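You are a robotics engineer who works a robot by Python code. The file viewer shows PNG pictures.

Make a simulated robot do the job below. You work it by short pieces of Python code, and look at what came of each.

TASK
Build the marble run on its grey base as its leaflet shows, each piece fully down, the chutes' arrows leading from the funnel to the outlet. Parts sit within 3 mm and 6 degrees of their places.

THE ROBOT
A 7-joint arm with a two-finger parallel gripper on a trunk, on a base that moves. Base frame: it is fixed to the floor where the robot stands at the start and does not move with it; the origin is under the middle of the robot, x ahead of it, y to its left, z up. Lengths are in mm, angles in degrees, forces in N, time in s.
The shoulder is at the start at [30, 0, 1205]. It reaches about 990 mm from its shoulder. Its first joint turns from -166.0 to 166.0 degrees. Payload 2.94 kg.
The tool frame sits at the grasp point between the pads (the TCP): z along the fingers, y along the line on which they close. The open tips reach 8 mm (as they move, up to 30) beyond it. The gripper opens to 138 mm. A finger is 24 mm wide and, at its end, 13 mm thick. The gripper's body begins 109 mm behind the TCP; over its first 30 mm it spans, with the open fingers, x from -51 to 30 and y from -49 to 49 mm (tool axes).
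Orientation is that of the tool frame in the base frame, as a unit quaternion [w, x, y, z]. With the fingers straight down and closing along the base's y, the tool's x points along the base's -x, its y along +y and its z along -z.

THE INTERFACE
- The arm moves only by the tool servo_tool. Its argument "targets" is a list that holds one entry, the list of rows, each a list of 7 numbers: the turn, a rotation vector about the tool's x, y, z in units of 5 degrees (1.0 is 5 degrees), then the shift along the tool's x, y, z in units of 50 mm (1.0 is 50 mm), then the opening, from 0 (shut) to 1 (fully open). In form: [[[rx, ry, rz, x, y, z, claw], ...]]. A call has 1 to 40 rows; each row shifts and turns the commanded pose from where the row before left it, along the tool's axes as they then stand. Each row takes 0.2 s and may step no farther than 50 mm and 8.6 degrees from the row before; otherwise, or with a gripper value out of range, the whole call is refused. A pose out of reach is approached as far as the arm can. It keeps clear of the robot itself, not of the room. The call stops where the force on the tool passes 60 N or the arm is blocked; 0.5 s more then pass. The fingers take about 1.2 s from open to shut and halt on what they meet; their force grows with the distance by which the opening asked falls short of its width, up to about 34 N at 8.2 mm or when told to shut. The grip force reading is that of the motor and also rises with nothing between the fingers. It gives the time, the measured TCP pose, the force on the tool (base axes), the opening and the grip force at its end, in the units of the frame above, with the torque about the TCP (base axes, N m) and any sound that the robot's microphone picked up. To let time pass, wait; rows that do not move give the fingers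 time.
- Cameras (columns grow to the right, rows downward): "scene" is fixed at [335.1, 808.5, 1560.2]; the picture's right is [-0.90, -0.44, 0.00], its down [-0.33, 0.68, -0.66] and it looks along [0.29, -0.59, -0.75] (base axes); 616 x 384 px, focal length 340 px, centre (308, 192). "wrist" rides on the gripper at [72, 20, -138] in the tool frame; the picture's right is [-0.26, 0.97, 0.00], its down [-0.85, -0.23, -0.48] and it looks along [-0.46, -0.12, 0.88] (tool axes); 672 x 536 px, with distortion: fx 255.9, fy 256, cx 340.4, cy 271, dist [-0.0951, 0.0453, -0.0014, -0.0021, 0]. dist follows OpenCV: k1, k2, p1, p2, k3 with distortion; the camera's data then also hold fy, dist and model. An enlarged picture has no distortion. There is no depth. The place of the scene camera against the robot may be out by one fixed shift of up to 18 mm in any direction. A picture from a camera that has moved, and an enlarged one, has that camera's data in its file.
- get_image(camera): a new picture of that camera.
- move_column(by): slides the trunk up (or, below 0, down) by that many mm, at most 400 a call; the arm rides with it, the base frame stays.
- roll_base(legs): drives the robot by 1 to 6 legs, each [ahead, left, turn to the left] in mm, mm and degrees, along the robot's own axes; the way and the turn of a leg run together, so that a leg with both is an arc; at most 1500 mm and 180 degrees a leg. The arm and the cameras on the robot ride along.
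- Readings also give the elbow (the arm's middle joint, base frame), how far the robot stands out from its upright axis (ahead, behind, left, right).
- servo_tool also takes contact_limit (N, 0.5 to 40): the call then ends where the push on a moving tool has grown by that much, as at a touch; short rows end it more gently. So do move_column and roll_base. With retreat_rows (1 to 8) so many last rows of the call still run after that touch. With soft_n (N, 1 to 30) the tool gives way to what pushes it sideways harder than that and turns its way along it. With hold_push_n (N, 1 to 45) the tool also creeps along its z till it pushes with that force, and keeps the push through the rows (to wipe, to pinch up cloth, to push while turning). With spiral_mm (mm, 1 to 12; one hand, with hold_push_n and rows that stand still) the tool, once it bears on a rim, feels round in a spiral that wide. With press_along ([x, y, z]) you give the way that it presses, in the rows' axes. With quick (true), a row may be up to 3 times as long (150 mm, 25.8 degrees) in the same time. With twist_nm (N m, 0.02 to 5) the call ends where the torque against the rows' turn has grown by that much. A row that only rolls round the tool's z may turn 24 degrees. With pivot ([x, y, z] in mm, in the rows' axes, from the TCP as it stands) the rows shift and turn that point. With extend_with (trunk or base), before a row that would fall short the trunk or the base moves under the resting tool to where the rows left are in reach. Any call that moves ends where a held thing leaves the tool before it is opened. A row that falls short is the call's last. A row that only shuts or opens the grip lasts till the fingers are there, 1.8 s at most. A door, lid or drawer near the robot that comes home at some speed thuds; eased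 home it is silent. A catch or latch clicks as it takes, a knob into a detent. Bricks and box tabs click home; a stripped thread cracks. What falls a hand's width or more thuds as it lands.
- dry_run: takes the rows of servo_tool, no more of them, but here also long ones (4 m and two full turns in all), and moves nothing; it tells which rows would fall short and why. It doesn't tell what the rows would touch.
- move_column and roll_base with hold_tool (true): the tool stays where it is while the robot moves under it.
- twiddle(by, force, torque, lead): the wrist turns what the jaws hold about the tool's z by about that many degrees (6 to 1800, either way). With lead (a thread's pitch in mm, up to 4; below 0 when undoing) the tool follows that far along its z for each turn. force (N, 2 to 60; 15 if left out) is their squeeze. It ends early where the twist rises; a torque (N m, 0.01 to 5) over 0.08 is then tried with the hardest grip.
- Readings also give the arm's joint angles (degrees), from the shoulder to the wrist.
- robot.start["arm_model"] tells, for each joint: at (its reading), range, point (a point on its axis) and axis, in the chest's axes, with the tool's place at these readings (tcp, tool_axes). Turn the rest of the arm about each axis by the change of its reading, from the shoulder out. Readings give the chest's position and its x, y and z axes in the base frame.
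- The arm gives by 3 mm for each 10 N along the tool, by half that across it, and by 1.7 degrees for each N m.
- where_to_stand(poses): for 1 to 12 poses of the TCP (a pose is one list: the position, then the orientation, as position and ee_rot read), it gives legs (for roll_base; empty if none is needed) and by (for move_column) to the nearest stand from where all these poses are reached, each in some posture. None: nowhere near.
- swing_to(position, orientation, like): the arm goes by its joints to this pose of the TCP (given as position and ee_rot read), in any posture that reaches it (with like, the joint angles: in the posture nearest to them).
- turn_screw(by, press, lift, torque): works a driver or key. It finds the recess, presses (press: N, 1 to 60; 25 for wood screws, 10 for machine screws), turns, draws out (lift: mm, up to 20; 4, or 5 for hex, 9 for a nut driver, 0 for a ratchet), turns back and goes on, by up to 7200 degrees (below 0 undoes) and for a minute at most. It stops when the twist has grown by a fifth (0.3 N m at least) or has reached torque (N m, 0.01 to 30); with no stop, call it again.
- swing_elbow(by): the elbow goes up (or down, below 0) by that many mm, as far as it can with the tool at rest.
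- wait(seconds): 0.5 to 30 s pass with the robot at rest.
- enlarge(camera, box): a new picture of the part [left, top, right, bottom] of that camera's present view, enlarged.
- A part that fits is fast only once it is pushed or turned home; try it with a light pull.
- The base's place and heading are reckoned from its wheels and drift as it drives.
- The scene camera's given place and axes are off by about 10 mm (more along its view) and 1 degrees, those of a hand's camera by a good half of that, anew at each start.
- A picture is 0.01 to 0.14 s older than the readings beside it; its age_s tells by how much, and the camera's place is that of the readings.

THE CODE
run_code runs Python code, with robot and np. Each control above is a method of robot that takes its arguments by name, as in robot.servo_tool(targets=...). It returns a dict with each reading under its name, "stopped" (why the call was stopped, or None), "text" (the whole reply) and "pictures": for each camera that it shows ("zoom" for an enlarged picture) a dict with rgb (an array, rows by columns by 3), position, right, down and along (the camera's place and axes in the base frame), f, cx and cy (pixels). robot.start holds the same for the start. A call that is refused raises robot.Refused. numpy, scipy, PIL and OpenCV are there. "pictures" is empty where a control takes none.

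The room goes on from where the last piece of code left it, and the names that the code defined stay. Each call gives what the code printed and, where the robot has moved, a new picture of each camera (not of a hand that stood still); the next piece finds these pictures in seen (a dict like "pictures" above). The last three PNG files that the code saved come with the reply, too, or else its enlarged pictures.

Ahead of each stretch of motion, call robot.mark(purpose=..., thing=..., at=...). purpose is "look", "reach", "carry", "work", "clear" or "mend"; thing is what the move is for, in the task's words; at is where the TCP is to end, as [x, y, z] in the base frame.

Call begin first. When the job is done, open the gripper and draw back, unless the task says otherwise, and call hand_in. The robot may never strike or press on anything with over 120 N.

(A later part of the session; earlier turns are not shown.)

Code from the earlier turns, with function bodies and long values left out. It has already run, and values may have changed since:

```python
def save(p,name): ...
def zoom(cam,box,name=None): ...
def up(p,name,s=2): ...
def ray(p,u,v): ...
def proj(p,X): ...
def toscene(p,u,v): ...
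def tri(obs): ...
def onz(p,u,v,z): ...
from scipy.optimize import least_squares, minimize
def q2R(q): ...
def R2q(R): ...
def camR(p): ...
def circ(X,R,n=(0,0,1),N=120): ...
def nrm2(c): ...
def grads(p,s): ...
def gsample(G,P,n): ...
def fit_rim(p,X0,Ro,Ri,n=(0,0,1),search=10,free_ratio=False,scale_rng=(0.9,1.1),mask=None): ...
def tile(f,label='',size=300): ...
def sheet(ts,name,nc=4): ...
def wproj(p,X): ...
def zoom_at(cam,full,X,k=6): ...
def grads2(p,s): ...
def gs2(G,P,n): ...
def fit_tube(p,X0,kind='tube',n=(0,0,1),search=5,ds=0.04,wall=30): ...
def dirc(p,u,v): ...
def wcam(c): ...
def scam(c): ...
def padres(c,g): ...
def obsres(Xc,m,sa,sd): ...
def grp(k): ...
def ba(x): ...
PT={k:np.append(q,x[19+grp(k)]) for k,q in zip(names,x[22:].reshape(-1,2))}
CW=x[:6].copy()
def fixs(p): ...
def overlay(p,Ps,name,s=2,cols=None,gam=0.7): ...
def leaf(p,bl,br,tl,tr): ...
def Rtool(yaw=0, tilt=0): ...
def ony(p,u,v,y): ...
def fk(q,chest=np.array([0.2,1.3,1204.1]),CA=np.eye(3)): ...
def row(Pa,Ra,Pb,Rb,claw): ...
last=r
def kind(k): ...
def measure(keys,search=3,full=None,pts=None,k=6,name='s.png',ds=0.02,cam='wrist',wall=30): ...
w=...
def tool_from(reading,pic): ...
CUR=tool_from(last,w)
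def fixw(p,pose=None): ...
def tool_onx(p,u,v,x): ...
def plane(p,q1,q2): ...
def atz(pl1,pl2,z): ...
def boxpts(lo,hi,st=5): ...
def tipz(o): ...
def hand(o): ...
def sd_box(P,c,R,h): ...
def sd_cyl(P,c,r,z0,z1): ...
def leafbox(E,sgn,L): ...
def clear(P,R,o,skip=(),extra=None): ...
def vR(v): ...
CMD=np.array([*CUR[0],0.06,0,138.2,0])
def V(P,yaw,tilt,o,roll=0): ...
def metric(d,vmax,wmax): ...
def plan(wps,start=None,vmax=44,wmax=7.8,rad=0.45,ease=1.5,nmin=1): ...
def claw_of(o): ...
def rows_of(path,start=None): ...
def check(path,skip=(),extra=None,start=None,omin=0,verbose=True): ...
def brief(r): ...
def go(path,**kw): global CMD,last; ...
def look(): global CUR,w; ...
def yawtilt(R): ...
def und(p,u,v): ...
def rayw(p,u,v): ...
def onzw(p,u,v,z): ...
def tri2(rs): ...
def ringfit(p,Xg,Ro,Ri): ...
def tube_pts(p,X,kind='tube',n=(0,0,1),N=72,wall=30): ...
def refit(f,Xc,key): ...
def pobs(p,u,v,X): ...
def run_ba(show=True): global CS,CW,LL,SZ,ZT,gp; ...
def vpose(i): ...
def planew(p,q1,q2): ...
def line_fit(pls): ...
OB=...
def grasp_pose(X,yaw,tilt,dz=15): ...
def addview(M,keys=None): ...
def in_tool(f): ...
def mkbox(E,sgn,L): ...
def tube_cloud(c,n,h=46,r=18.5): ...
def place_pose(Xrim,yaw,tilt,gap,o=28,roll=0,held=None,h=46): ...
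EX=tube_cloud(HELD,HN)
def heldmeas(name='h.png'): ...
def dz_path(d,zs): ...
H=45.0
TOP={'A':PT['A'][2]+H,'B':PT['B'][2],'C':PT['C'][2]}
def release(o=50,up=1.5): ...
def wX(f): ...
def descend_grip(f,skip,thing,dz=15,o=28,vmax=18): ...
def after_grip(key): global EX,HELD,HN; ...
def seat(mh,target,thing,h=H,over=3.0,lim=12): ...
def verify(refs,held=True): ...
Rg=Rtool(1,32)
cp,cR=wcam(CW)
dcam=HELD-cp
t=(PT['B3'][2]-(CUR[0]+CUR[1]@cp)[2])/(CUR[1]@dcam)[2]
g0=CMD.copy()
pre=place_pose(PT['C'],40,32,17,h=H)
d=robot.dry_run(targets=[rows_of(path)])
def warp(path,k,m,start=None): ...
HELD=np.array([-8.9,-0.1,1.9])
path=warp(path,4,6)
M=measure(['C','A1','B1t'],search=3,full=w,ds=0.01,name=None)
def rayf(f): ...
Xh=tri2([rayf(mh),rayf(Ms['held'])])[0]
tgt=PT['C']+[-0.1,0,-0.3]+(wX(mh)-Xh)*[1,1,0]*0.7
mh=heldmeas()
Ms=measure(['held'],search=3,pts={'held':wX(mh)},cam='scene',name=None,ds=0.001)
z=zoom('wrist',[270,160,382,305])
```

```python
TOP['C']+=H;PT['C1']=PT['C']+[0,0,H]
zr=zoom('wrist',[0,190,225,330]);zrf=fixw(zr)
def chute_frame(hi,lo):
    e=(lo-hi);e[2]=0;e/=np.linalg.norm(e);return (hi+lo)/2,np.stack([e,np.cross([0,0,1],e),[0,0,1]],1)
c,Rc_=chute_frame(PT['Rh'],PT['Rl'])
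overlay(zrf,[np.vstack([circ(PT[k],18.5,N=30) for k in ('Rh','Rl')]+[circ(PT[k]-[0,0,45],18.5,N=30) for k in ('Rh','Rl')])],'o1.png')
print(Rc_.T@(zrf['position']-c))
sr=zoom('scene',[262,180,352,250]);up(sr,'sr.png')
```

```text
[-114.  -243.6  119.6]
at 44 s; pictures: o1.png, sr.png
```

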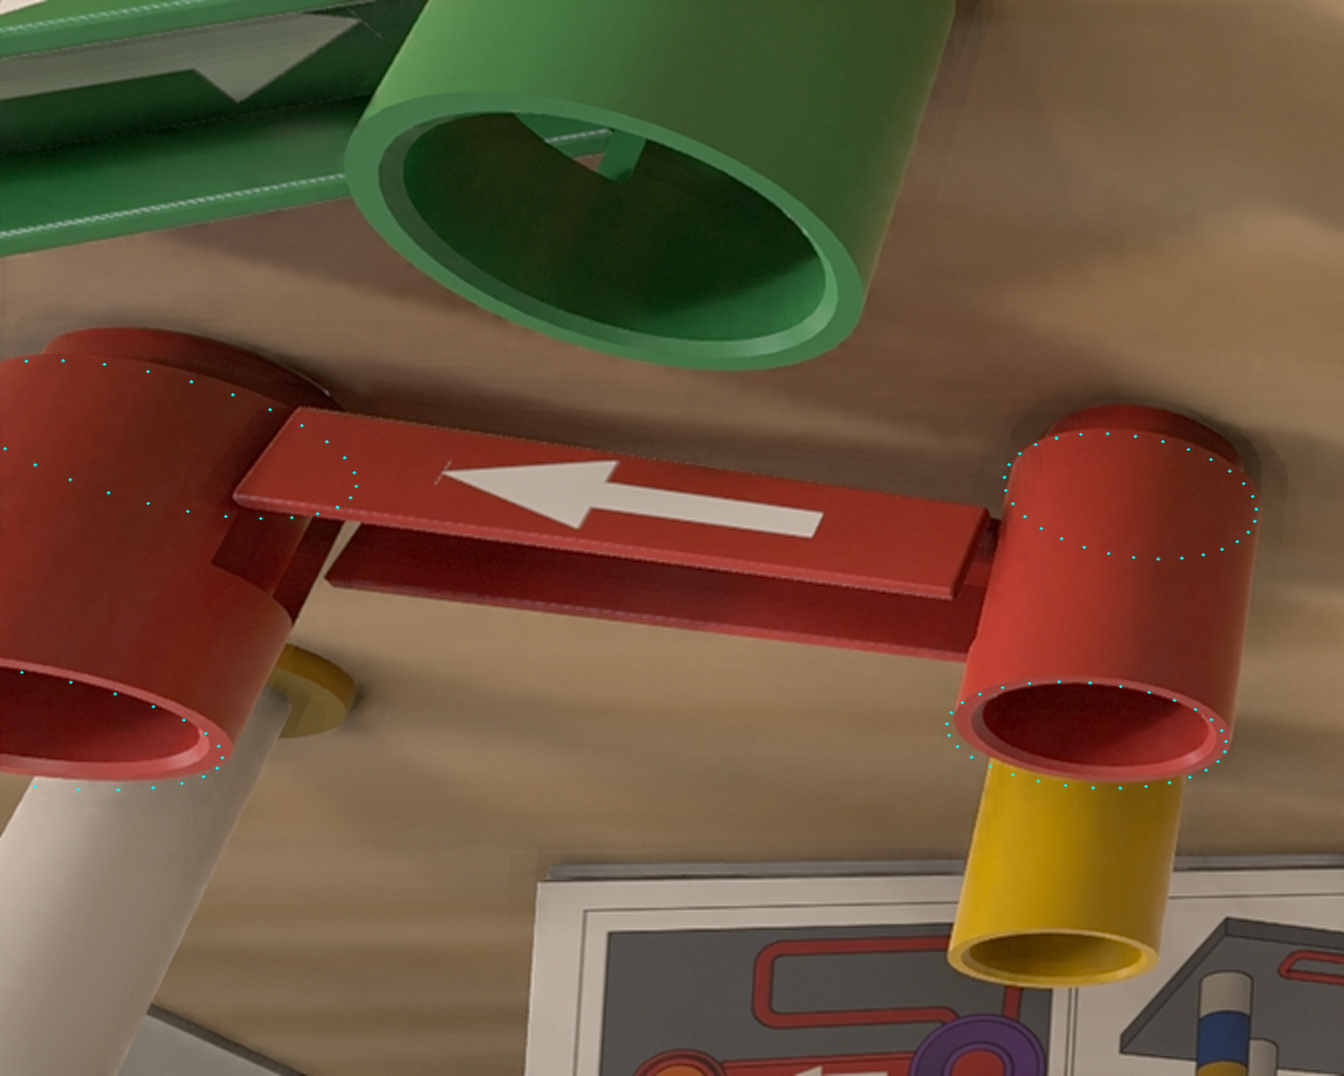

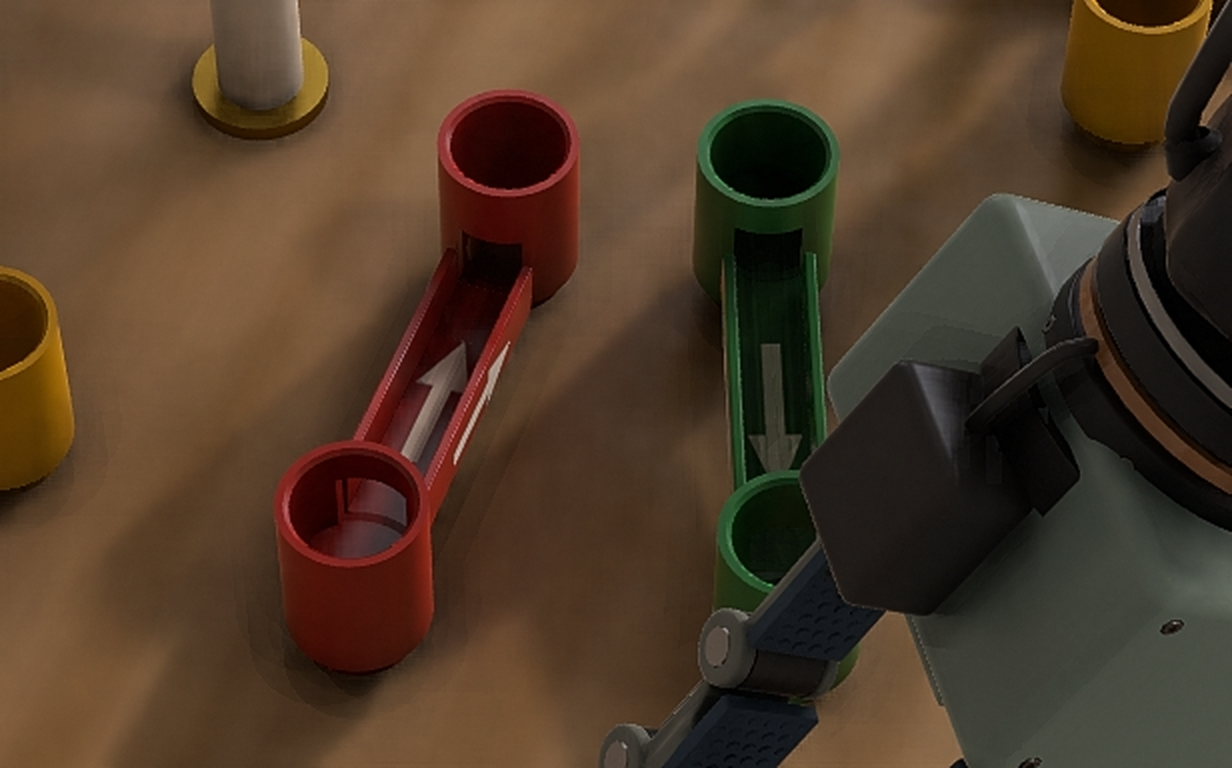

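```python
def onchute(p,u,v,y):
    o=Rc_.T@(p['position']-c);d=Rc_.T@ray(p,u/2,v/2);return o+d*(y-o[1])/d[1]
srf=fixs(sr)
print('width',[Rc_.T@(onz(srf,u/2,v/2,813.6-23)-c) for u,v in [(446,250),(532,268)]])
print([onchute(zrf,u,v,-12.5) for u,v in [(299,407),(233,495),(988,508),(952,598)]])
Pg,Rg=grasp_pose(PT['Y2'],50,0);pre=V(Pg+[0,0,44],50,0,52)
rel=release();Rn=vR(rel)
p1=plan([V(rel[:3]+[-6,-5,80],40,30,50),V([660,365,915],48,4,52),V(pre[:3]+[-6,2,25],50,0,52),pre],start=rel)
path=np.vstack([rel,p1]);check(path,omin=37);print(robot.dry_run(targets=[rows_of(path)])['text'])
robot.mark(purpose="clear",thing="blue tube on the third post",at=(rel[:3]+[0,0,60]).round().tolist())
go(path[:1])
robot.mark(purpose="reach",thing="first yellow tube",at=Pg.round().tolist())
go(path[1:]);look()
M=measure(['Y2','Y1','Rh','B1t'],search=3,full=w,ds=0.02)
```

```text
width [array([ 38.2,   9.9, -23. ]), array([ 39.3, -13.3, -23. ])]
[array([ 40.2, -12.5, -44.1]), array([ 42. , -12.5, -28.9]), array([-43.3, -12.5, -33.3]), array([-41.5, -12.5, -16.8])]
11 rows; clearance [(0, 'C'), (6, 'C'), (2, 'C'), (19, 'C'), (35, 'C'), (45, 'C'), (74, 'C'), (72, 'Rh'), (53, 'Y2'), (25, 'Y2'), (14, 'Y2')]
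every row is in reach
t 45.3 stop: None pos [470.3, 448.9, 855.1] cmd [470.8, 448.9, 853.6, 40.0, 32.0, 50.0, 0.0] F [-0.7, 0.6, -0.6] M [0.05, -0.02, 0.02] open 50.4 grip 0.1 q [-100.6, 52.6, -33.7, 135.8, -9.8, -28.1, 54.1] chest [213.4, 70.8, 1206.2]
['mean force: [0.31, 0.14, -0.28]', "joints allow a turn about the tool's z of: [260.0, -20.0]"]
t 48.2 stop: None pos [707.8, 352.3, 855.4] cmd [707.1, 353.4, 855.6, 50.0, 0.0, 52.0, 0.0] F [0.2, 0.0, 0.3] M [-0.04, 0.01, 0.01] open 50.4 grip 0.0 q [-11.7, 57.9, 28.2, 90.5, -37.5, 41.3, 7.9] chest [213.3, 70.7, 1206.3]
["joints allow a turn about the tool's z of: [230.0, -200.0]"]
tool [708.2 352.1 854.8] -cmd [ 1.1 -1.4 -0.8] [49.74, 0.08, 0.08] cp [  72.    18.8 -137.8]
Y2 [707.2 352.9 811.9] d [ 0.1 -0.5 -1.7] score 0.56
Y1 [651.4 498.1 811.8] d [-0.1  0.1 -1.8] score 0.55
Rh [598.8 361.2 812.1] d [-0.3 -0.5 -1.5] score 0.49
B1t [573.4 526.7 857.7] d [-0.  -1.3 -1.4] score 0.14
at 48 s; pictures: scene, wrist, s.png
```

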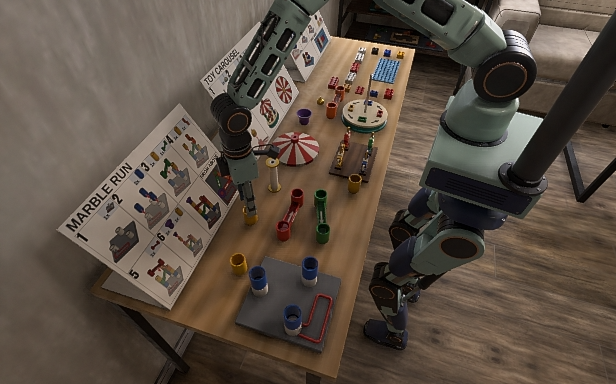

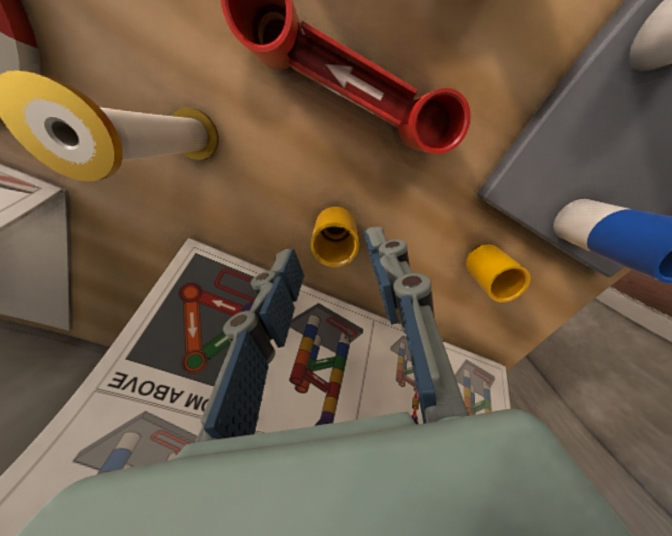

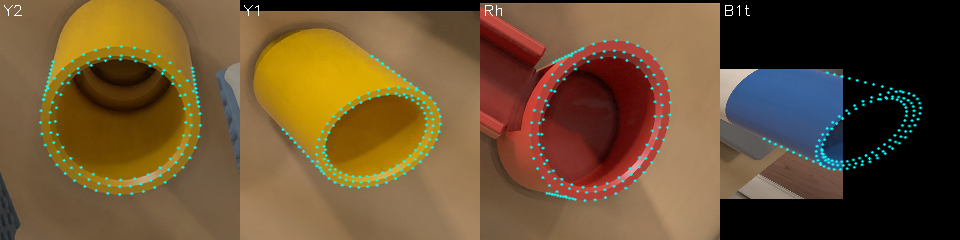

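```python
addview(M,['Y2','Y1','Rh'])
descend_grip(M['Y2'],['Y2'],"first yellow tube")
after_grip('Y2')
assert last['grip_force']>25 and 35<last['opening']<38
pre=place_pose(PT['C1'],85,0,17,h=H)
path=plan([V(CMD[:3]+[-3,1,65],50,0,28),V(pre[:3]+[28,-12,30],83,0,28),pre]);cl=check(path,['table'],EX,omin=37)
assert cl[0]>=8
robot.mark(purpose="carry",thing="yellow tube onto the third tower",at=(pre[:3]-[0,0,17]).round().tolist())
go(path);look()
mh=heldmeas();print('held',in_tool(mh))
M=measure(['C1','A1','B1t'],search=3,full=w,ds=0.01,name=None)
sheet([tile(mh,'held')]+[tile(f,k) for k,f in M.items()],'s.png',4)
for k,f in M.items(): print(k,wX(f)-PT[k])
print(wX(mh)-PT['C1'])
```

```text
move [ -1.3   0.6 -43.9]
4 rows; clearance [(52, 'Rh'), (43, 'table'), (27, 'table'), (21, 'table')]
t 50.1 stop: None pos [707.0, 353.2, 811.5] cmd [705.7, 354.1, 811.7, 50.0, 0.0, 28.0, 0.0] F [0.7, -0.5, 0.5] M [-0.03, -0.03, 0.01] open 36.8 grip 27.8 q [-13.7, 62.7, 25.6, 88.8, -39.2, 37.6, 8.7] chest [213.4, 70.8, 1206.3]
["joints allow a turn about the tool's z of: [230.0, -200.0]"]
tool [706.7 353.8 810.9] -cmd [ 0.9 -0.3 -0.7] [50.2, 0.21, 0.13] cp [  71.6   21.1 -137.9]
Y2 [706.9 353.6 812.3] d [-0.2  0.1 -1.3] score 0.56
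held [ 0.4 -0.2 -2. ] [-0.004, -0.002, -1.0]
9 rows; clearance [(47, 'leafM'), (47, 'Rh'), (42, 'Rh'), (38, 'Rh'), (45, 'Rh'), (54, 'C'), (34, 'C'), (19, 'C'), (10, 'C')]
t 52.5 stop: None pos [479.1, 454.1, 918.5] cmd [478.1, 455.6, 919.2, 85.0, 0.0, 28.0, 0.0] F [0.3, 0.1, 0.2] M [0.02, 0.01, -0.05] open 36.8 grip 27.0 q [-27.7, 43.9, 38.5, 112.7, -43.2, 38.8, 8.7] chest [213.3, 69.8, 1206.4]
["joints allow a turn about the tool's z of: [250.0, -200.0]"]
tool [478.2 454.3 919.1] -cmd [ 0.  -1.3 -0. ] [85.06, 0.16, -0.13] cp [  71.8   21.7 -140.4]
held [478.5 454.3 920.4] d [ 0.2  0.4 -0.8] score 0.58
held [ 0.4 -0.2 -1.9]
C1 [476.8 454.8 856.4] d [-1.5 -0.4 -2.8] score 0.37
A1 [461.6 574.1 857.3] d [-1.3  0.1 -1.9] score 0.27
B1t [577.3 530.1 859. ] d [ 3.9  2.1 -0.2] score 0.17
C1 [-1.7 -0.7 -1.8]
A1 [-1.3 -0.8 -0.9]
B1t [3.2 1.3 0.8]
[ 0.  -1.3 61.9]
at 52 s; pictures: scene, wrist, h.png, s.png
```

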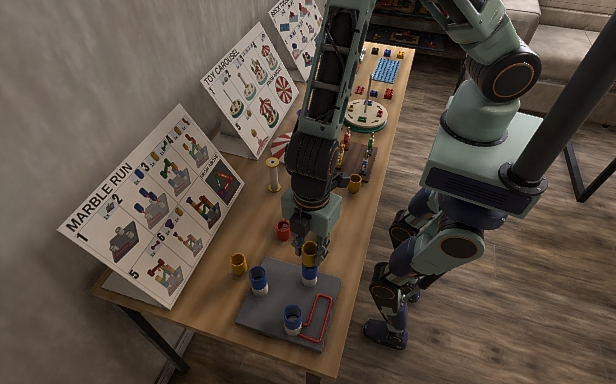

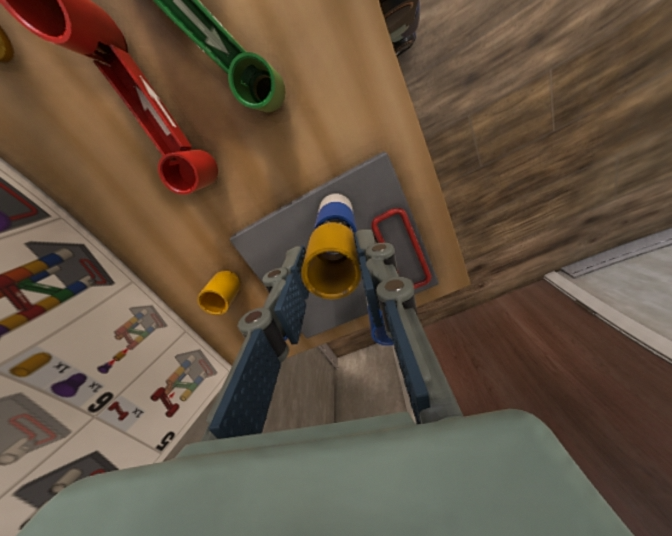

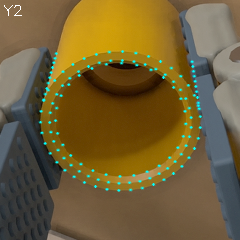

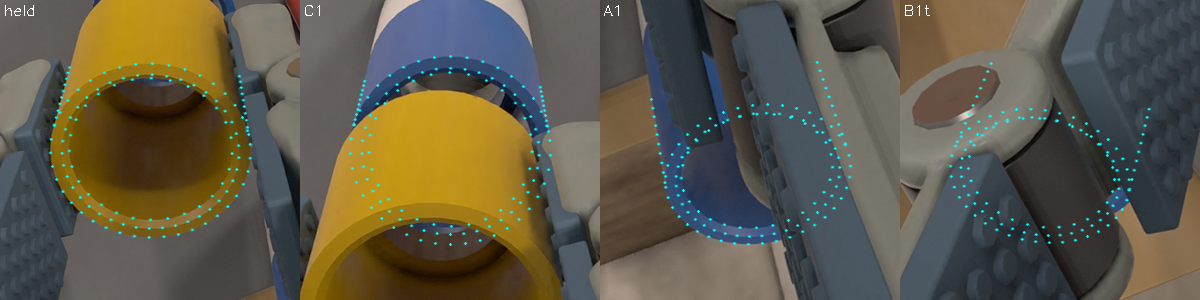

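```python
def rayz(f,z):
    o,d=rayf(f);return o+d*(z-o[2])/d[2]
def refs_off(keys,name='s2.png'):
    Mr=measure(keys,search=3,full=w,ds=0.01,name=name);D=np.array([wX(f)-PT[k] for k,f in Mr.items()]);print('ref offsets',D.round(1).tolist());return D.mean(0),Mr
off,Mr=refs_off(['Gl','Rh','Y1'])
t1=PT['C1']+off;t2=rayz(M['C1'],t1[2]);print(t1,t2)
assert np.linalg.norm(t1-t2)<1.3
r=seat(mh,t1*0.3+t2*0.7,"press yellow tube into the third tower")
X=verify(['Gl','Rh','Y1']);print(X-PT['C1'])
```

```text
Gl [498.6 323.4 812.5] d [-1.6 -0.3 -1.1] score 0.50
Rh [598.  361.4 812.2] d [-1.  -0.3 -1.5] score 0.53
Y1 [650.9 498.2 812.1] d [-0.6  0.2 -1.6] score 0.56
ref offsets [[-1.9, -0.0, 0.1], [-1.8, -0.2, -0.3], [-1.6, -0.4, -0.4]]
[476.5 455.  859. ] [476.4 453.9 859. ]
corr [-1.7  0.3] gap 17.1 axis [0.0047, 0.0004, 1.0]
t 54.1 stop: None pos [476.4, 456.2, 900.6] cmd [476.5, 455.9, 899.1, 85.0, 0.0, 28.0, 0.0] F [1.4, 0.2, 3.6] M [-0.03, -0.13, 0.01] open 36.8 grip 27.1 q [-29.6, 45.7, 36.3, 112.5, -45.1, 36.7, 10.4] chest [213.1, 69.6, 1206.5]
["joints allow a turn about the tool's z of: [250.0, -200.0]"]
tool [476.7 455.7 900.6] -cmd [ 0.2 -0.3  1.5] [85.14, 0.21, 0.11] cp [  73.2   19.2 -139.1]
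held [477.  455.5 902. ] d [ 0.1  0.3 -0.6] score 0.58
Gl [498.7 323.4 812. ] d [-1.5 -0.3 -1.7] score 0.48
Rh [597.9 361.7 812.1] d [-1.2 -0.1 -1.5] score 0.51
Y1 [650.6 498.5 811.8] d [-0.9  0.5 -1.9] score 0.56
held in tool [ 0.5 -0.2 -2. ] was [ 0.4 -0.2 -2. ] off [-1.9  0.  -0.6] => top at [478.7 455.2 903.2]
[ 0.3 -0.  44. ]
at 54 s; pictures: scene, wrist, s2.png, s.png
```

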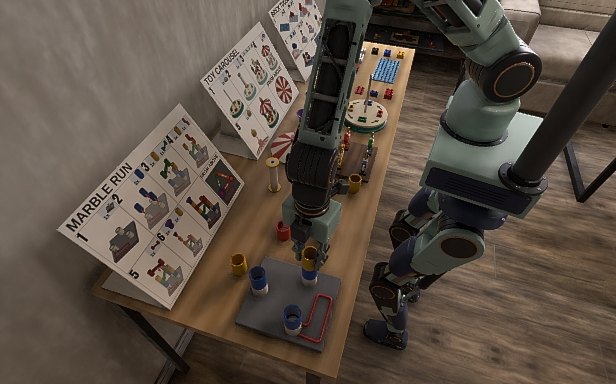

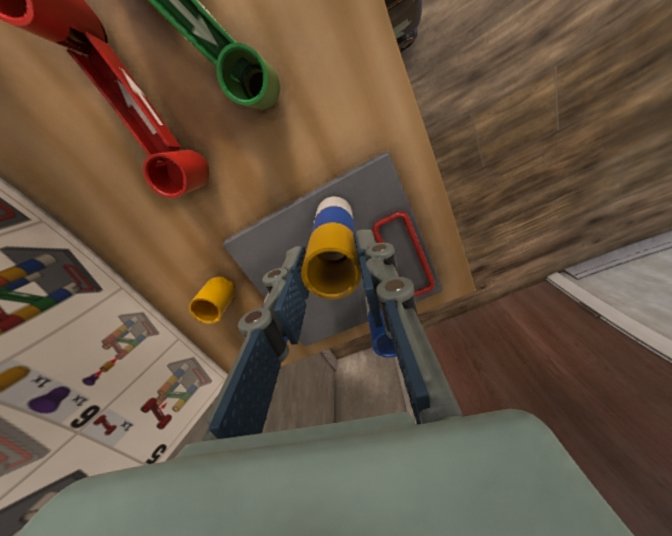

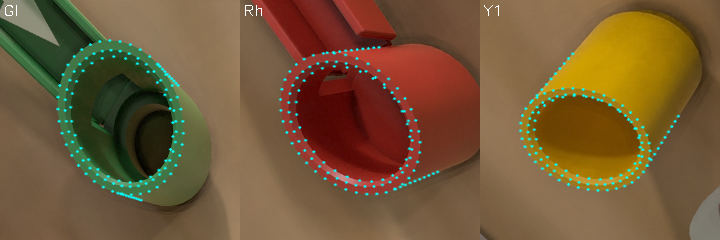

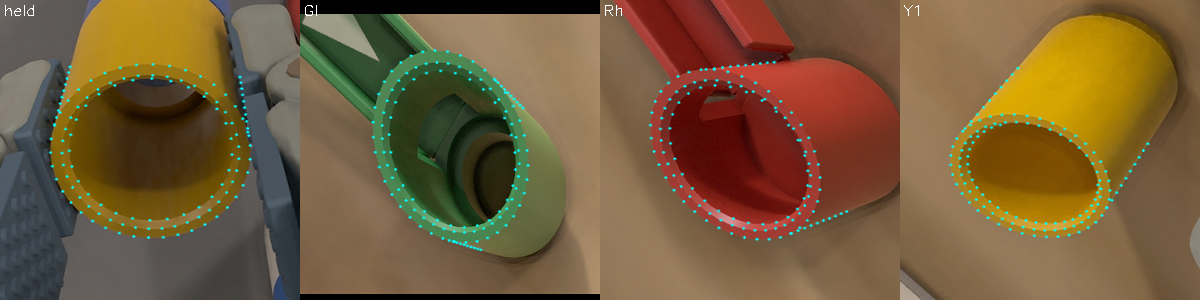

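```python
addview(Mr) if False else None
TOP['C']+=H;PT['C2']=PT['C']+[0,0,89.4]
def trough_ob(hi,lo,dz=0):
    c,R=chute_frame(hi.copy(),lo.copy());return lambda P:sd_box(P,c+[0,0,dz-31],R,np.array([43,12.5,14]))
for k in 'GRO': OB[k+'t']=trough_ob(PT[k+'h'],PT[k+'l'])
def heading(hi,lo): d=lo-hi;return np.degrees(np.arctan2(d[1],d[0]))
yg=heading(PT['Gh'],PT['Gl']);cg=(PT['Gh']+PT['Gl'])/2;Pg=cg-[0,0,13.5];print(yg,Pg)
pre=V(Pg+[0,0,50],yg,0,42)
rel=release()
p1=plan([V(rel[:3]+[0,0,72],85,0,50),V(pre[:3]+[-4,14,45],yg-2,0,43),pre],start=rel)
path=np.vstack([rel,p1]);cl=check(path,omin=37);print(robot.dry_run(targets=[rows_of(path)])['text'])
assert cl[0]>=-1
robot.mark(purpose="clear",thing="yellow tube on the third tower",at=(rel[:3]+[0,0,60]).round().tolist())
go(path[:1])
robot.mark(purpose="reach",thing="green chute",at=Pg.round().tolist())
go(path[1:]);look()
M=measure(['Gh','Gl','Rh','Rl'],search=3,full=w,ds=0.02)
for k,f in M.items(): print(k,wX(f)-PT[k],in_tool(f))
```

```text
116.6501250386651 [527.1 270.2 800.1]
9 rows; clearance [(-2, 'C'), (5, 'C'), (6, 'C'), (15, 'C'), (37, 'C'), (72, 'Gl'), (51, 'Gl'), (35, 'Gl'), (25, 'Gt')]
every row is in reach
Traceback (most recent call last):
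  File "code51", line 13, in <module>
    assert cl[0]>=-1
           ^^^^^^^^^
AssertionError
at 54 s; pictures: scene, wrist
```

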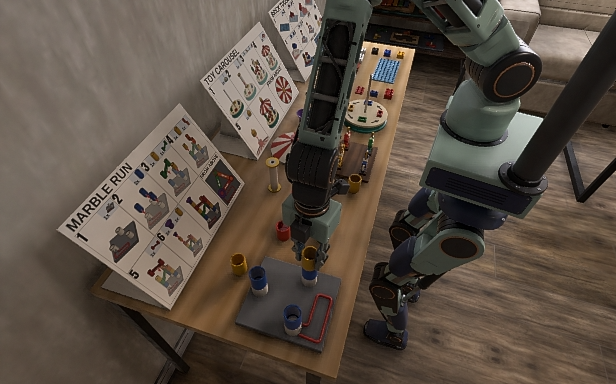

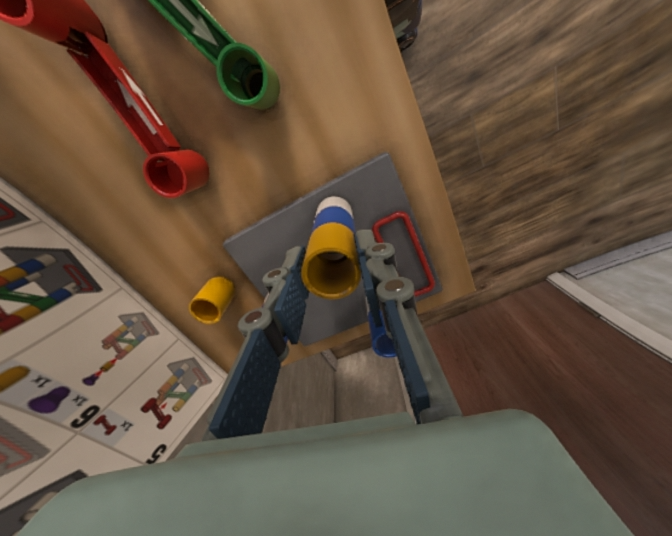

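```python
robot.mark(purpose="clear",thing="yellow tube on the third tower",at=(rel[:3]+[0,0,60]).round().tolist())
go(path[:1])
robot.mark(purpose="reach",thing="green chute",at=Pg.round().tolist())
go(path[1:]);look()
M=measure(['Gh','Gl','Rh','Rl'],search=3,full=w,ds=0.02)
for k,f in M.items(): print(k,wX(f)-PT[k],in_tool(f))
```

```text
t 55.1 stop: None pos [476.2, 456.2, 900.6] cmd [476.5, 455.9, 899.1, 85.0, 0.0, 50.0, 0.0] F [-0.1, -0.3, 0.2] M [0.01, -0.01, 0.02] open 49.7 grip 0.1 q [-29.6, 45.6, 36.3, 112.6, -45.1, 36.7, 10.5] chest [213.3, 70.0, 1206.3]
['mean force: [0.23, -0.02, 0.08]', "joints allow a turn about the tool's z of: [250.0, -200.0]"]
t 57.4 stop: None pos [526.4, 271.2, 848.4] cmd [527.1, 270.2, 850.1, 116.7, 0.0, 42.0, 0.0] F [0.4, 0.1, -0.1] M [-0.02, -0.01, -0.01] open 41.9 grip 0.0 q [-7.9, 44.5, 29.7, 131.0, -68.0, 21.9, -20.1] chest [213.5, 69.8, 1204.7]
["joints allow a turn about the tool's z of: [320.0, -160.0]"]
tool [526.4 271.  848.8] -cmd [-0.7  0.8 -1.3] [116.8, 0.11, -0.04] cp [  72.6   20.1 -139.9]
Gh [552.5 216.8 811.7] d [-1.4  0.2 -2. ] score 0.53
Gl [498.3 324.3 811.2] d [-1.9  0.6 -2.4] score 0.47
Rh [597.6 362.1 811.7] d [-1.5  0.4 -2. ] score 0.35
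Rl [614.8 243.3 811.5] d [-1.2  0.2 -2.1] score 0.53
Gh [-1.5  0.  -1.1] [60.3  1.2 36.1]
Gl [-1.7 -0.1 -1.6] [-59.5   1.1  36.8]
Rh [-1.8 -0.4 -1.1] [ -48.6 -104.1   36.3]
Rl [-1.5 -0.1 -1.3] [ 64.7 -66.1  36.3]
at 57 s; pictures: scene, wrist, s.png
```

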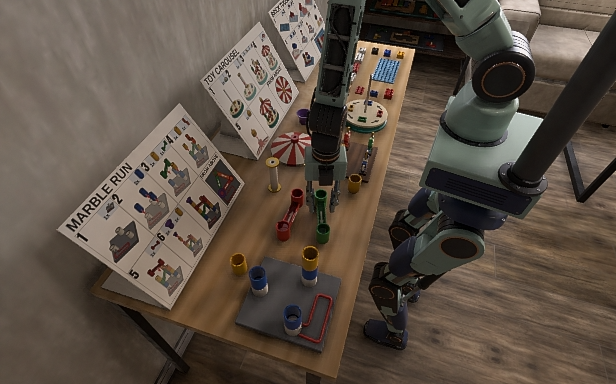

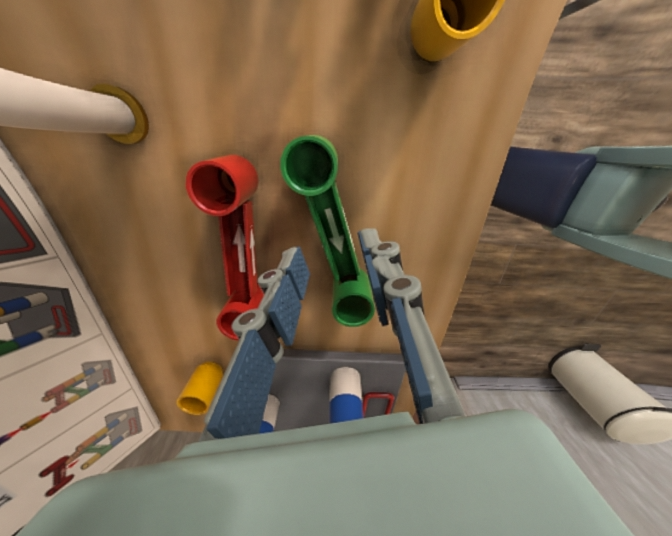

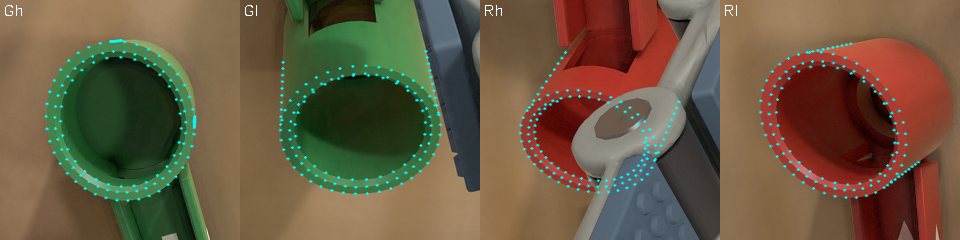

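```python
addview(M,['Gh','Gl','Rl'])
def chute_grip(M,k,thing):
    a_,b_=wX(M[k+'h']),wX(M[k+'l']);Pg=(a_+b_)/2-[0,0,13.5];g=CMD.copy();g[:3]+=Pg-CUR[0]
    dy=heading(a_,b_)-yawtilt(CUR[1])[0];dy=(dy+90)%180-90;g[3]+=dy;print('move',Pg-CUR[0],dy)
    path=plan([g],vmax=18);check(path,[k+'t']);gc=g.copy();gc[5]=14
    robot.mark(purpose="reach",thing=thing,at=Pg.round().tolist())
    return go(np.vstack([path,gc]))
def chute_held(k,pts=None,name='h.png'):
    m=measure([k+'h',k+'l'],search=2,full=w,ds=0.01,name=name,pts=pts);print([in_tool(f) for f in m.values()]);return m
chute_grip(M,'G',"green chute");look()
m=chute_held('G')
HH,HL=in_tool(m['Gh']),in_tool(m['Gl']);HN=CUR[1].T@[0,0,1];print(np.linalg.norm(HH-HL),HN.round(4).tolist(),(HH-HL)@HN)
```

```text
move [ -0.9  -0.8 -50. ] -0.037083797015881714
5 rows; clearance [(34, 'Gh'), (34, 'Gh'), (27, 'table'), (14, 'table'), (10, 'table')]
t 59.5 stop: None pos [526.5, 270.7, 799.0] cmd [526.2, 269.4, 800.1, 116.6, 0.0, 14.0, 0.0] F [-0.4, 0.4, -0.3] M [-0.03, 0.02, 0.04] open 23.9 grip 29.2 q [-16.8, 50.8, 19.2, 128.3, -80.5, 15.0, -7.2] chest [213.7, 69.8, 1204.7]
["joints allow a turn about the tool's z of: [330.0, -160.0]"]
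tool [526.6 270.2 799.3] -cmd [ 0.5  0.8 -0.8] [116.71, 0.13, -0.09] cp [  73.2   20.  -139.8]
Gh [553.4 217.1 812.5] d [-0.5  0.5 -1.1] score 0.54
Gl [499.5 325.1 812.2] d [-0.7  1.4 -1.4] score 0.46
[array([ 59.5,   0.1, -13.9]), array([-60.6,  -0.3, -13.4])]
120.05450708226071 [-0.0023, 0.0016, -1.0] 0.2945324966298041
at 60 s; pictures: scene, wrist, h.png
```

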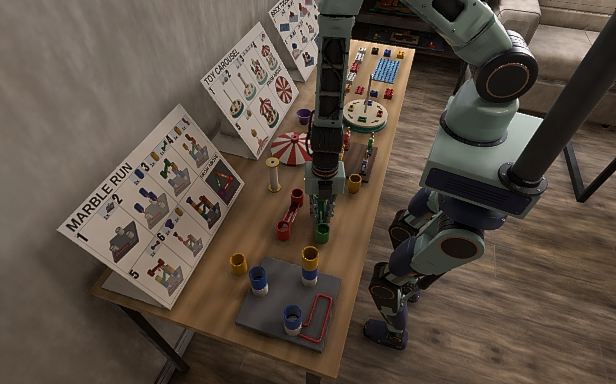

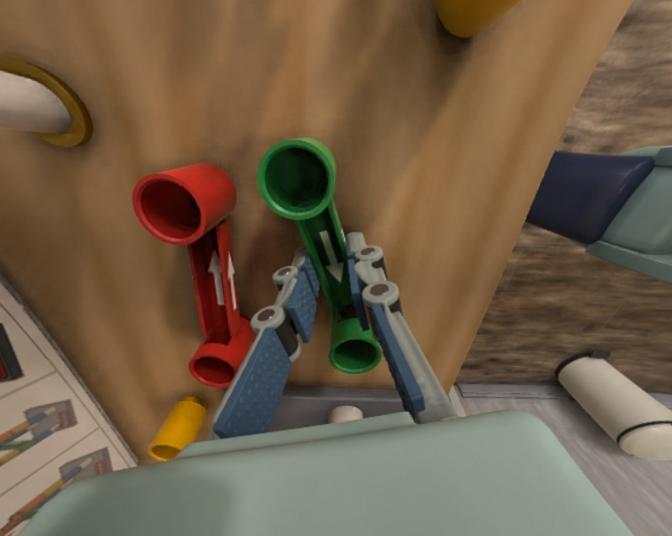

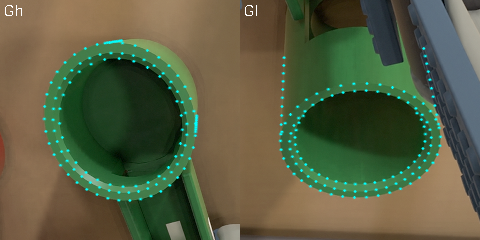

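```python
H=44.7
PT['A1']=PT['A']+[0,0,H];PT['B1t']=PT['B']+[0,0,H];PT['C1']=PT['C']+[0,0,H];PT['C2']=PT['C']+[0,0,2*H]
def chute_cloud():
    mid=np.array([HH+(HL-HH)*t for t in np.linspace(0.15,0.85,15)])
    return np.vstack([tube_cloud(HH,HN,45),tube_cloud(HL,HN,45)]+[mid-HN*z+[0,y,0] for z in (20,44) for y in (-12,12)])
def chute_place(Th,Tl,gap,yawref):
    yaw=heading(Th,Tl);yaw+=360*np.round((yawref-yaw)/360);v=V([0,0,0],yaw,0,14);R=vR(v)
    e=heading(R@HH,R@HL)-yaw;v[3]-=(e+180)%360-180
    v[:3]=(Th+Tl)/2+[0,0,H+gap]-vR(v)@(HH+HL)/2;return v
for k in ('Gh','Gl','Gt'):OB.pop(k)
EX=chute_cloud();pre=chute_place(PT['B1t'],PT['A1'],17,157);print(pre)
path=plan([V(CMD[:3]+[0,4,90],CMD[3],0,14),V([530,420,975],138,0,14),V(pre[:3]+[0,-8,55],pre[3]-1,0,14),pre]);cl=check(path,['table'],EX,omin=24);print(robot.dry_run(targets=[rows_of(path)])['text'])
assert cl[0]>=8
robot.mark(purpose="carry",thing="green chute onto the far and outlet towers",at=(pre[:3]-[0,0,17]).round().tolist())
go(path);look()
def chute_now(k):
    return measure([k+'h',k+'l'],search=2,full=w,ds=0.01,name=None,pts={k+'h':CUR[0]+CUR[1]@HH,k+'l':CUR[0]+CUR[1]@HL})
m=chute_now('G');print([in_tool(f) for f in m.values()])
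M=measure(['B1t','A1','C2','Y1'],search=3,full=w,ds=0.01,name=None)
for k,f in M.items(): print(k,wX(f)-PT[k])
Ms=measure(['Gh','Gl'],search=3,pts={k:wX(f) for k,f in m.items()},cam='scene',name=None,ds=0.001)
sheet([tile(f,k) for k,f in m.items()]+[tile(f,k) for k,f in M.items()]+[tile(f,'s'+k) for k,f in Ms.items()],'s.png',4)
print(wX(m['Gh'])-PT['B1t'],wX(m['Gl'])-PT['A1'])
z=zoom('scene',[235,255,331,340]);up(z,'z.png')
```

```text
[518.6 550.7 906.9 157.6   0.   14.    0. ]
11 rows; clearance [(31, 'Rl'), (29, 'Rl'), (32, 'Rl'), (42, 'C'), (11, 'C'), (6, 'C'), (21, 'C'), (27, 'C'), (34, 'C'), (23, 'A'), (9, 'A')]
every row is in reach
Traceback (most recent call last):
  File "code54", line 14, in <module>
    assert cl[0]>=8
           ^^^^^^^^
AssertionError
at 60 s; pictures: scene, wrist
```

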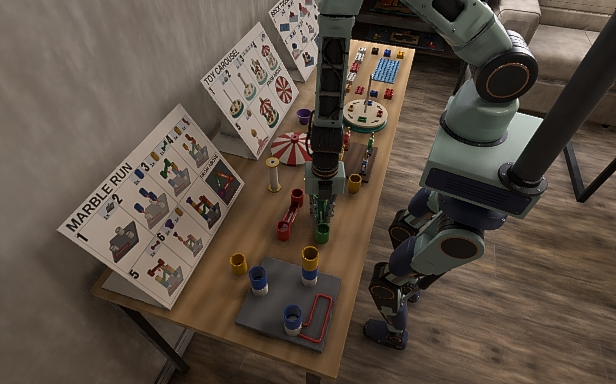

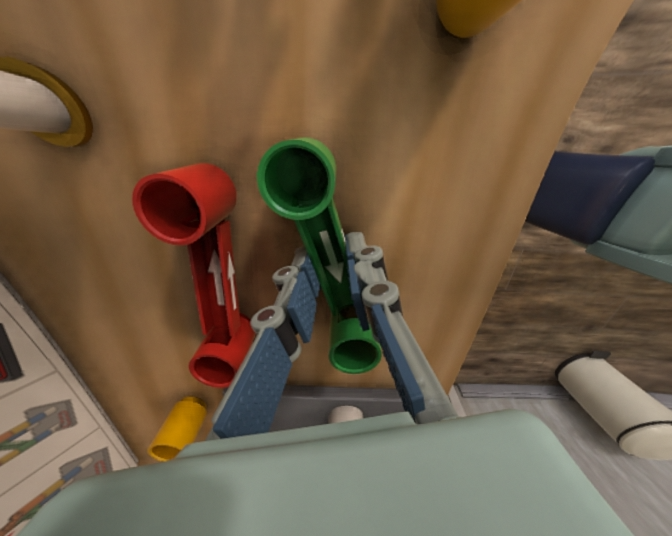

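```python
path=plan([V(CMD[:3]+[0,6,135],CMD[3]+3,0,14),V([530,400,985],138,0,14),V(pre[:3]+[0,-6,62],pre[3]-1,0,14),pre]);cl=check(path,['table'],EX,omin=24)
assert cl[0]>=8
robot.mark(purpose="carry",thing="green chute onto the far and outlet towers",at=(pre[:3]-[0,0,17]).round().tolist())
go(path);look()
def chute_now(k):
    return measure([k+'h',k+'l'],search=2,full=w,ds=0.01,name=None,pts={k+'h':CUR[0]+CUR[1]@HH,k+'l':CUR[0]+CUR[1]@HL})
m=chute_now('G');print([in_tool(f) for f in m.values()])
M=measure(['B1t','A1','C2','Y1'],search=3,full=w,ds=0.01,name=None)
for k,f in M.items(): print(k,wX(f)-PT[k])
Ms=measure(['Gh','Gl'],search=3,pts={k:wX(f) for k,f in m.items()},cam='scene',name=None,ds=0.001)
sheet([tile(f,k) for k,f in m.items()]+[tile(f,k) for k,f in M.items()]+[tile(f,'s'+k) for k,f in Ms.items()],'s.png',4)
print(wX(m['Gh'])-PT['B1t'],wX(m['Gl'])-PT['A1'])
z=zoom('scene',[235,255,331,340]);up(z,'z.png')
```

```text
12 rows; clearance [(31, 'Rl'), (30, 'Rl'), (36, 'Rl'), (63, 'Rl'), (47, 'C'), (30, 'C'), (31, 'C'), (36, 'C'), (37, 'C'), (41, 'C'), (23, 'A'), (9, 'A')]
t 62.4 stop: None pos [519.5, 550.4, 908.8] cmd [518.6, 550.7, 906.9, 157.6, 0.0, 14.0, 0.0] F [0.1, -0.8, -0.2] M [0.01, 0.01, 0.0] open 23.9 grip 29.1 q [-28.1, 61.3, 49.7, 89.5, -54.1, 55.4, -62.1] chest [215.3, 71.0, 1206.5]
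["joints allow a turn about the tool's z of: [310.0, -120.0]"]
tool [519.3 550.6 907.9] -cmd [ 0.7 -0.1  1. ] [157.57, 0.08, 0.32] cp [  71.7   19.6 -137.3]
Gh [574.3 527.9 921.2] d [ 0.   0.1 -0.6] score 0.54
Gl [463.  574.2 920.8] d [-0.4  0.3 -0.6] score 0.50
[array([ 59.5,   0.1, -14. ]), array([-60.4,  -0.3, -13.4])]
B1t [572.5 527.3 861.1] d [-0.9 -0.7  2.2] score 0.25
A1 [458.6 579.3 854.8] d [-4.2  5.3 -4. ] score 0.22
C2 [476.8 455.4 902.6] d [-1.5  0.2 -0.9] score 0.61
Y1 [650.5 497.8 813. ] d [-1.  -0.2 -0.7] score 0.55
B1t [-0.9 -0.8  3.1]
A1 [-3.7  4.9 -3.1]
C2 [-1.   0.4 -0.2]
Y1 [-1.3 -0.2  0.5]
Gh [653.6 455.1 763.1] d [  79.3  -72.7 -158.7] score 0.22
Gl [465.4 572.9 919.6] d [ 1.8 -0.9 -1.8] score 0.54
[ 0.8 -0.3 62.9] [ 0.7 -0.1 62.5]
at 62 s; pictures: scene, wrist, s.png, z.png
```

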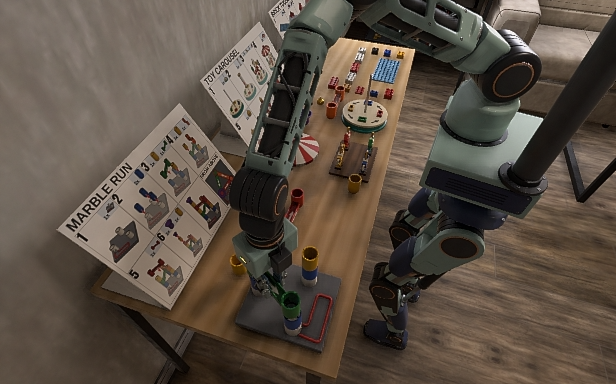

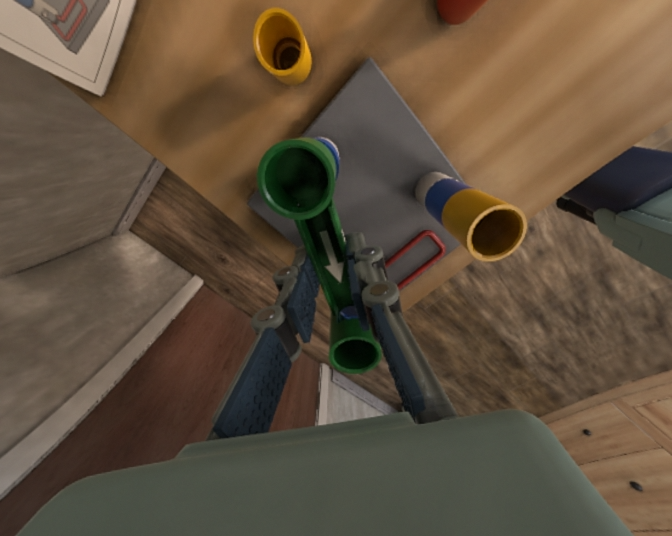

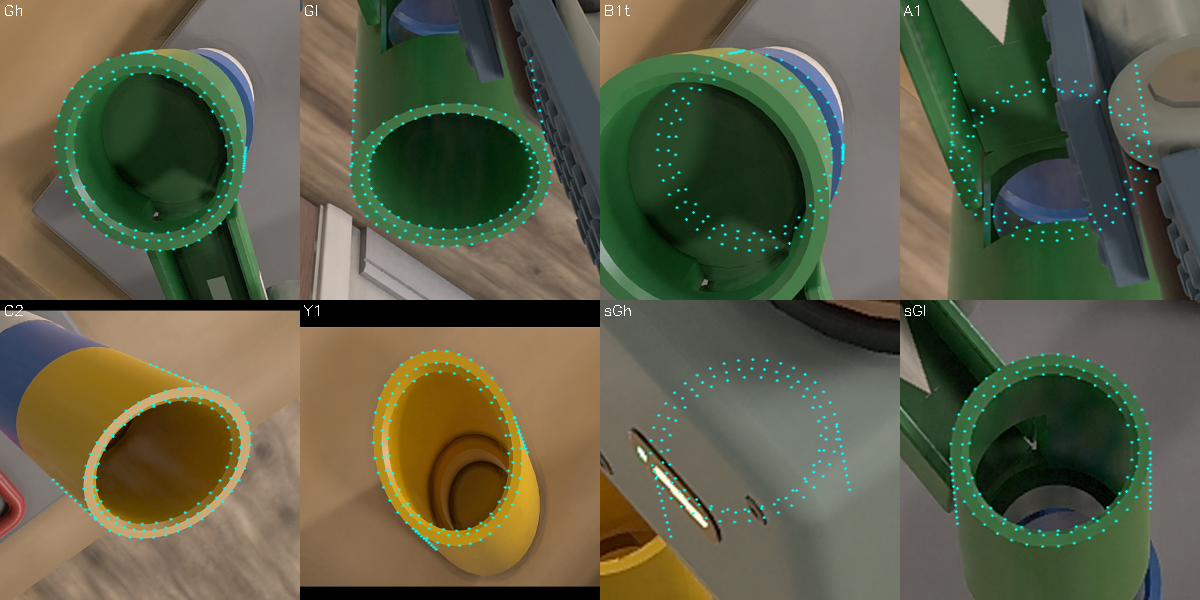

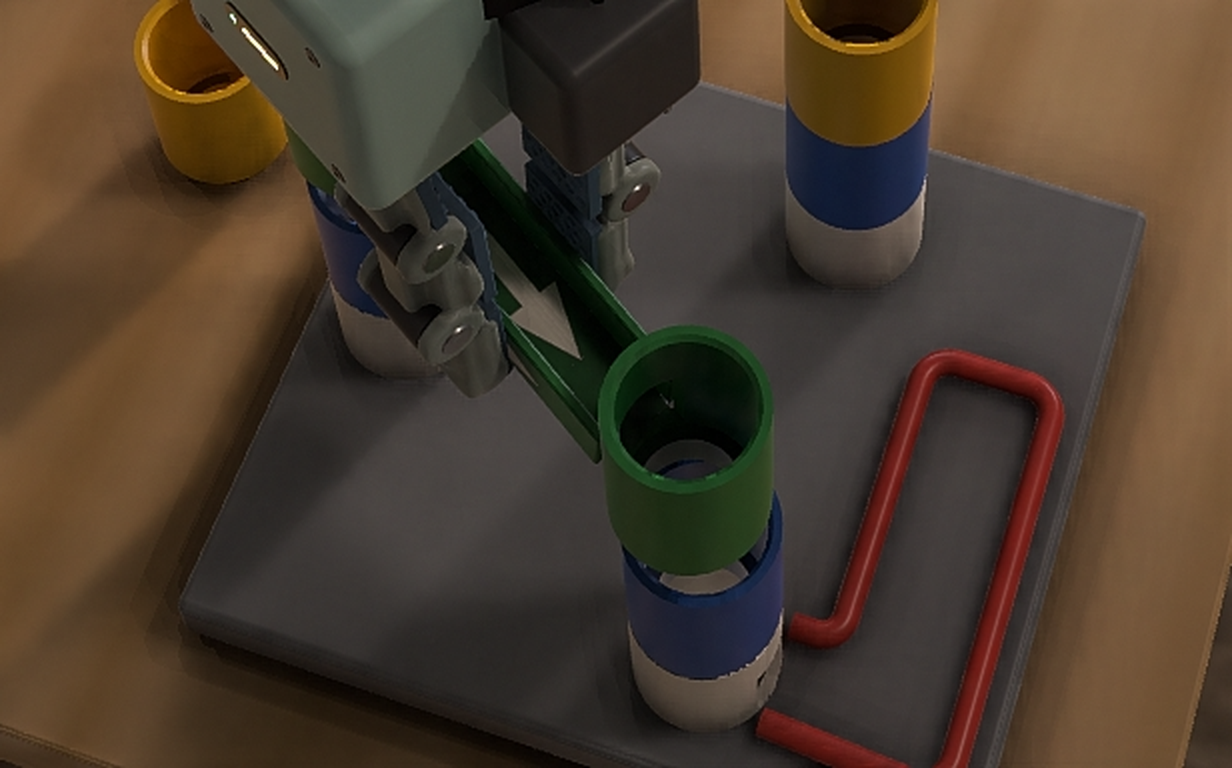

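```python
def seat2(hh,hl,Th,Tl,thing,over=3.2,lim=14):
    cur=yawtilt(CUR[1])
    def f(x):
        R=vR([0,0,0,x[3],x[4],0,x[5]]);n=R@HN
        return np.concatenate([(x[:3]+R@hh-Th-[0,0,H])*[1,1,0.3],(x[:3]+R@hl-Tl-[0,0,H])*[1,1,0.3],n[:2]*200])
    x=least_squares(f,np.concatenate([CUR[0],cur])).x;d=x[:3]-CUR[0];da=x[3:]-cur;gap=-d[2];print('corr',d,'angles',da.round(2).tolist(),'res',f(x))
    zs=[(gap-9)*0.4,gap-9]+list(np.linspace(gap-9,gap+over,7)[1:]);path=dz_path(d,zs)
    for i in range(len(path)): path[i,[3,4,6]]+=da*min(1,(i+1)/1.3)
    robot.mark(purpose="work",thing=thing,at=(CMD[:3]+d).round().tolist())
    return go(path,contact_limit=lim)
off=np.mean([wX(M[k])-PT[k] for k in ('C2','Y1')],0)
r=seat2(in_tool(m['Gh']),in_tool(m['Gl']),PT['B1t']+off+[0,-0.2,0],PT['A1']+off+[0,-0.3,0],"press green chute into its two towers")
look();m=chute_now('G');print([in_tool(f) for f in m.values()]);off,Mr=refs_off(['C2','Y1'])
print(wX(m['Gh'])-off-PT['B1t'],wX(m['Gl'])-off-PT['A1'])
z=zoom('scene',[235,255,331,340]);up(z,'z.png')
```

```text
corr [ -2.   -0.  -17.9] angles [0.08, 0.06, -0.41] res [ 0.1 -0.   0.  -0.1  0.  -0.   0.  -0. ]
t 64.2 stop: None pos [517.4, 550.6, 889.0] cmd [516.6, 550.7, 885.8, 157.7, 0.1, 14.0, -0.4] F [1.4, -0.2, 6.1] M [0.12, -0.01, 0.03] open 23.9 grip 29.1 q [-28.8, 63.8, 49.2, 88.5, -55.9, 55.1, -61.2] chest [213.5, 70.0, 1206.5]
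["joints allow a turn about the tool's z of: [310.0, -120.0]"]
tool [518.  551.5 888.7] -cmd [1.4 0.8 2.9] [157.53, 0.05, -0.12] cp [  72.7   17.6 -138.5]
Gh [573.  528.8 902. ] d [ 0.   0.1 -0.6] score 0.52
Gl [461.7 575.2 901.5] d [-0.5  0.3 -0.6] score 0.50
[array([ 59.5,   0.1, -13.9]), array([-60.5,  -0.2, -13.3])]
C2 [477.2 455.5 901.7] d [-1.1  0.3 -1.9] score 0.59
Y1 [651.  498.  811.8] d [-0.6 -0.  -1.9] score 0.46
ref offsets [[-0.7, 0.5, -1.3], [-0.9, 0.0, -0.8]]
[ 0.4  0.4 44.8] [ 0.2  0.6 44.3]
at 64 s; pictures: scene, wrist, s2.png, z.png
```

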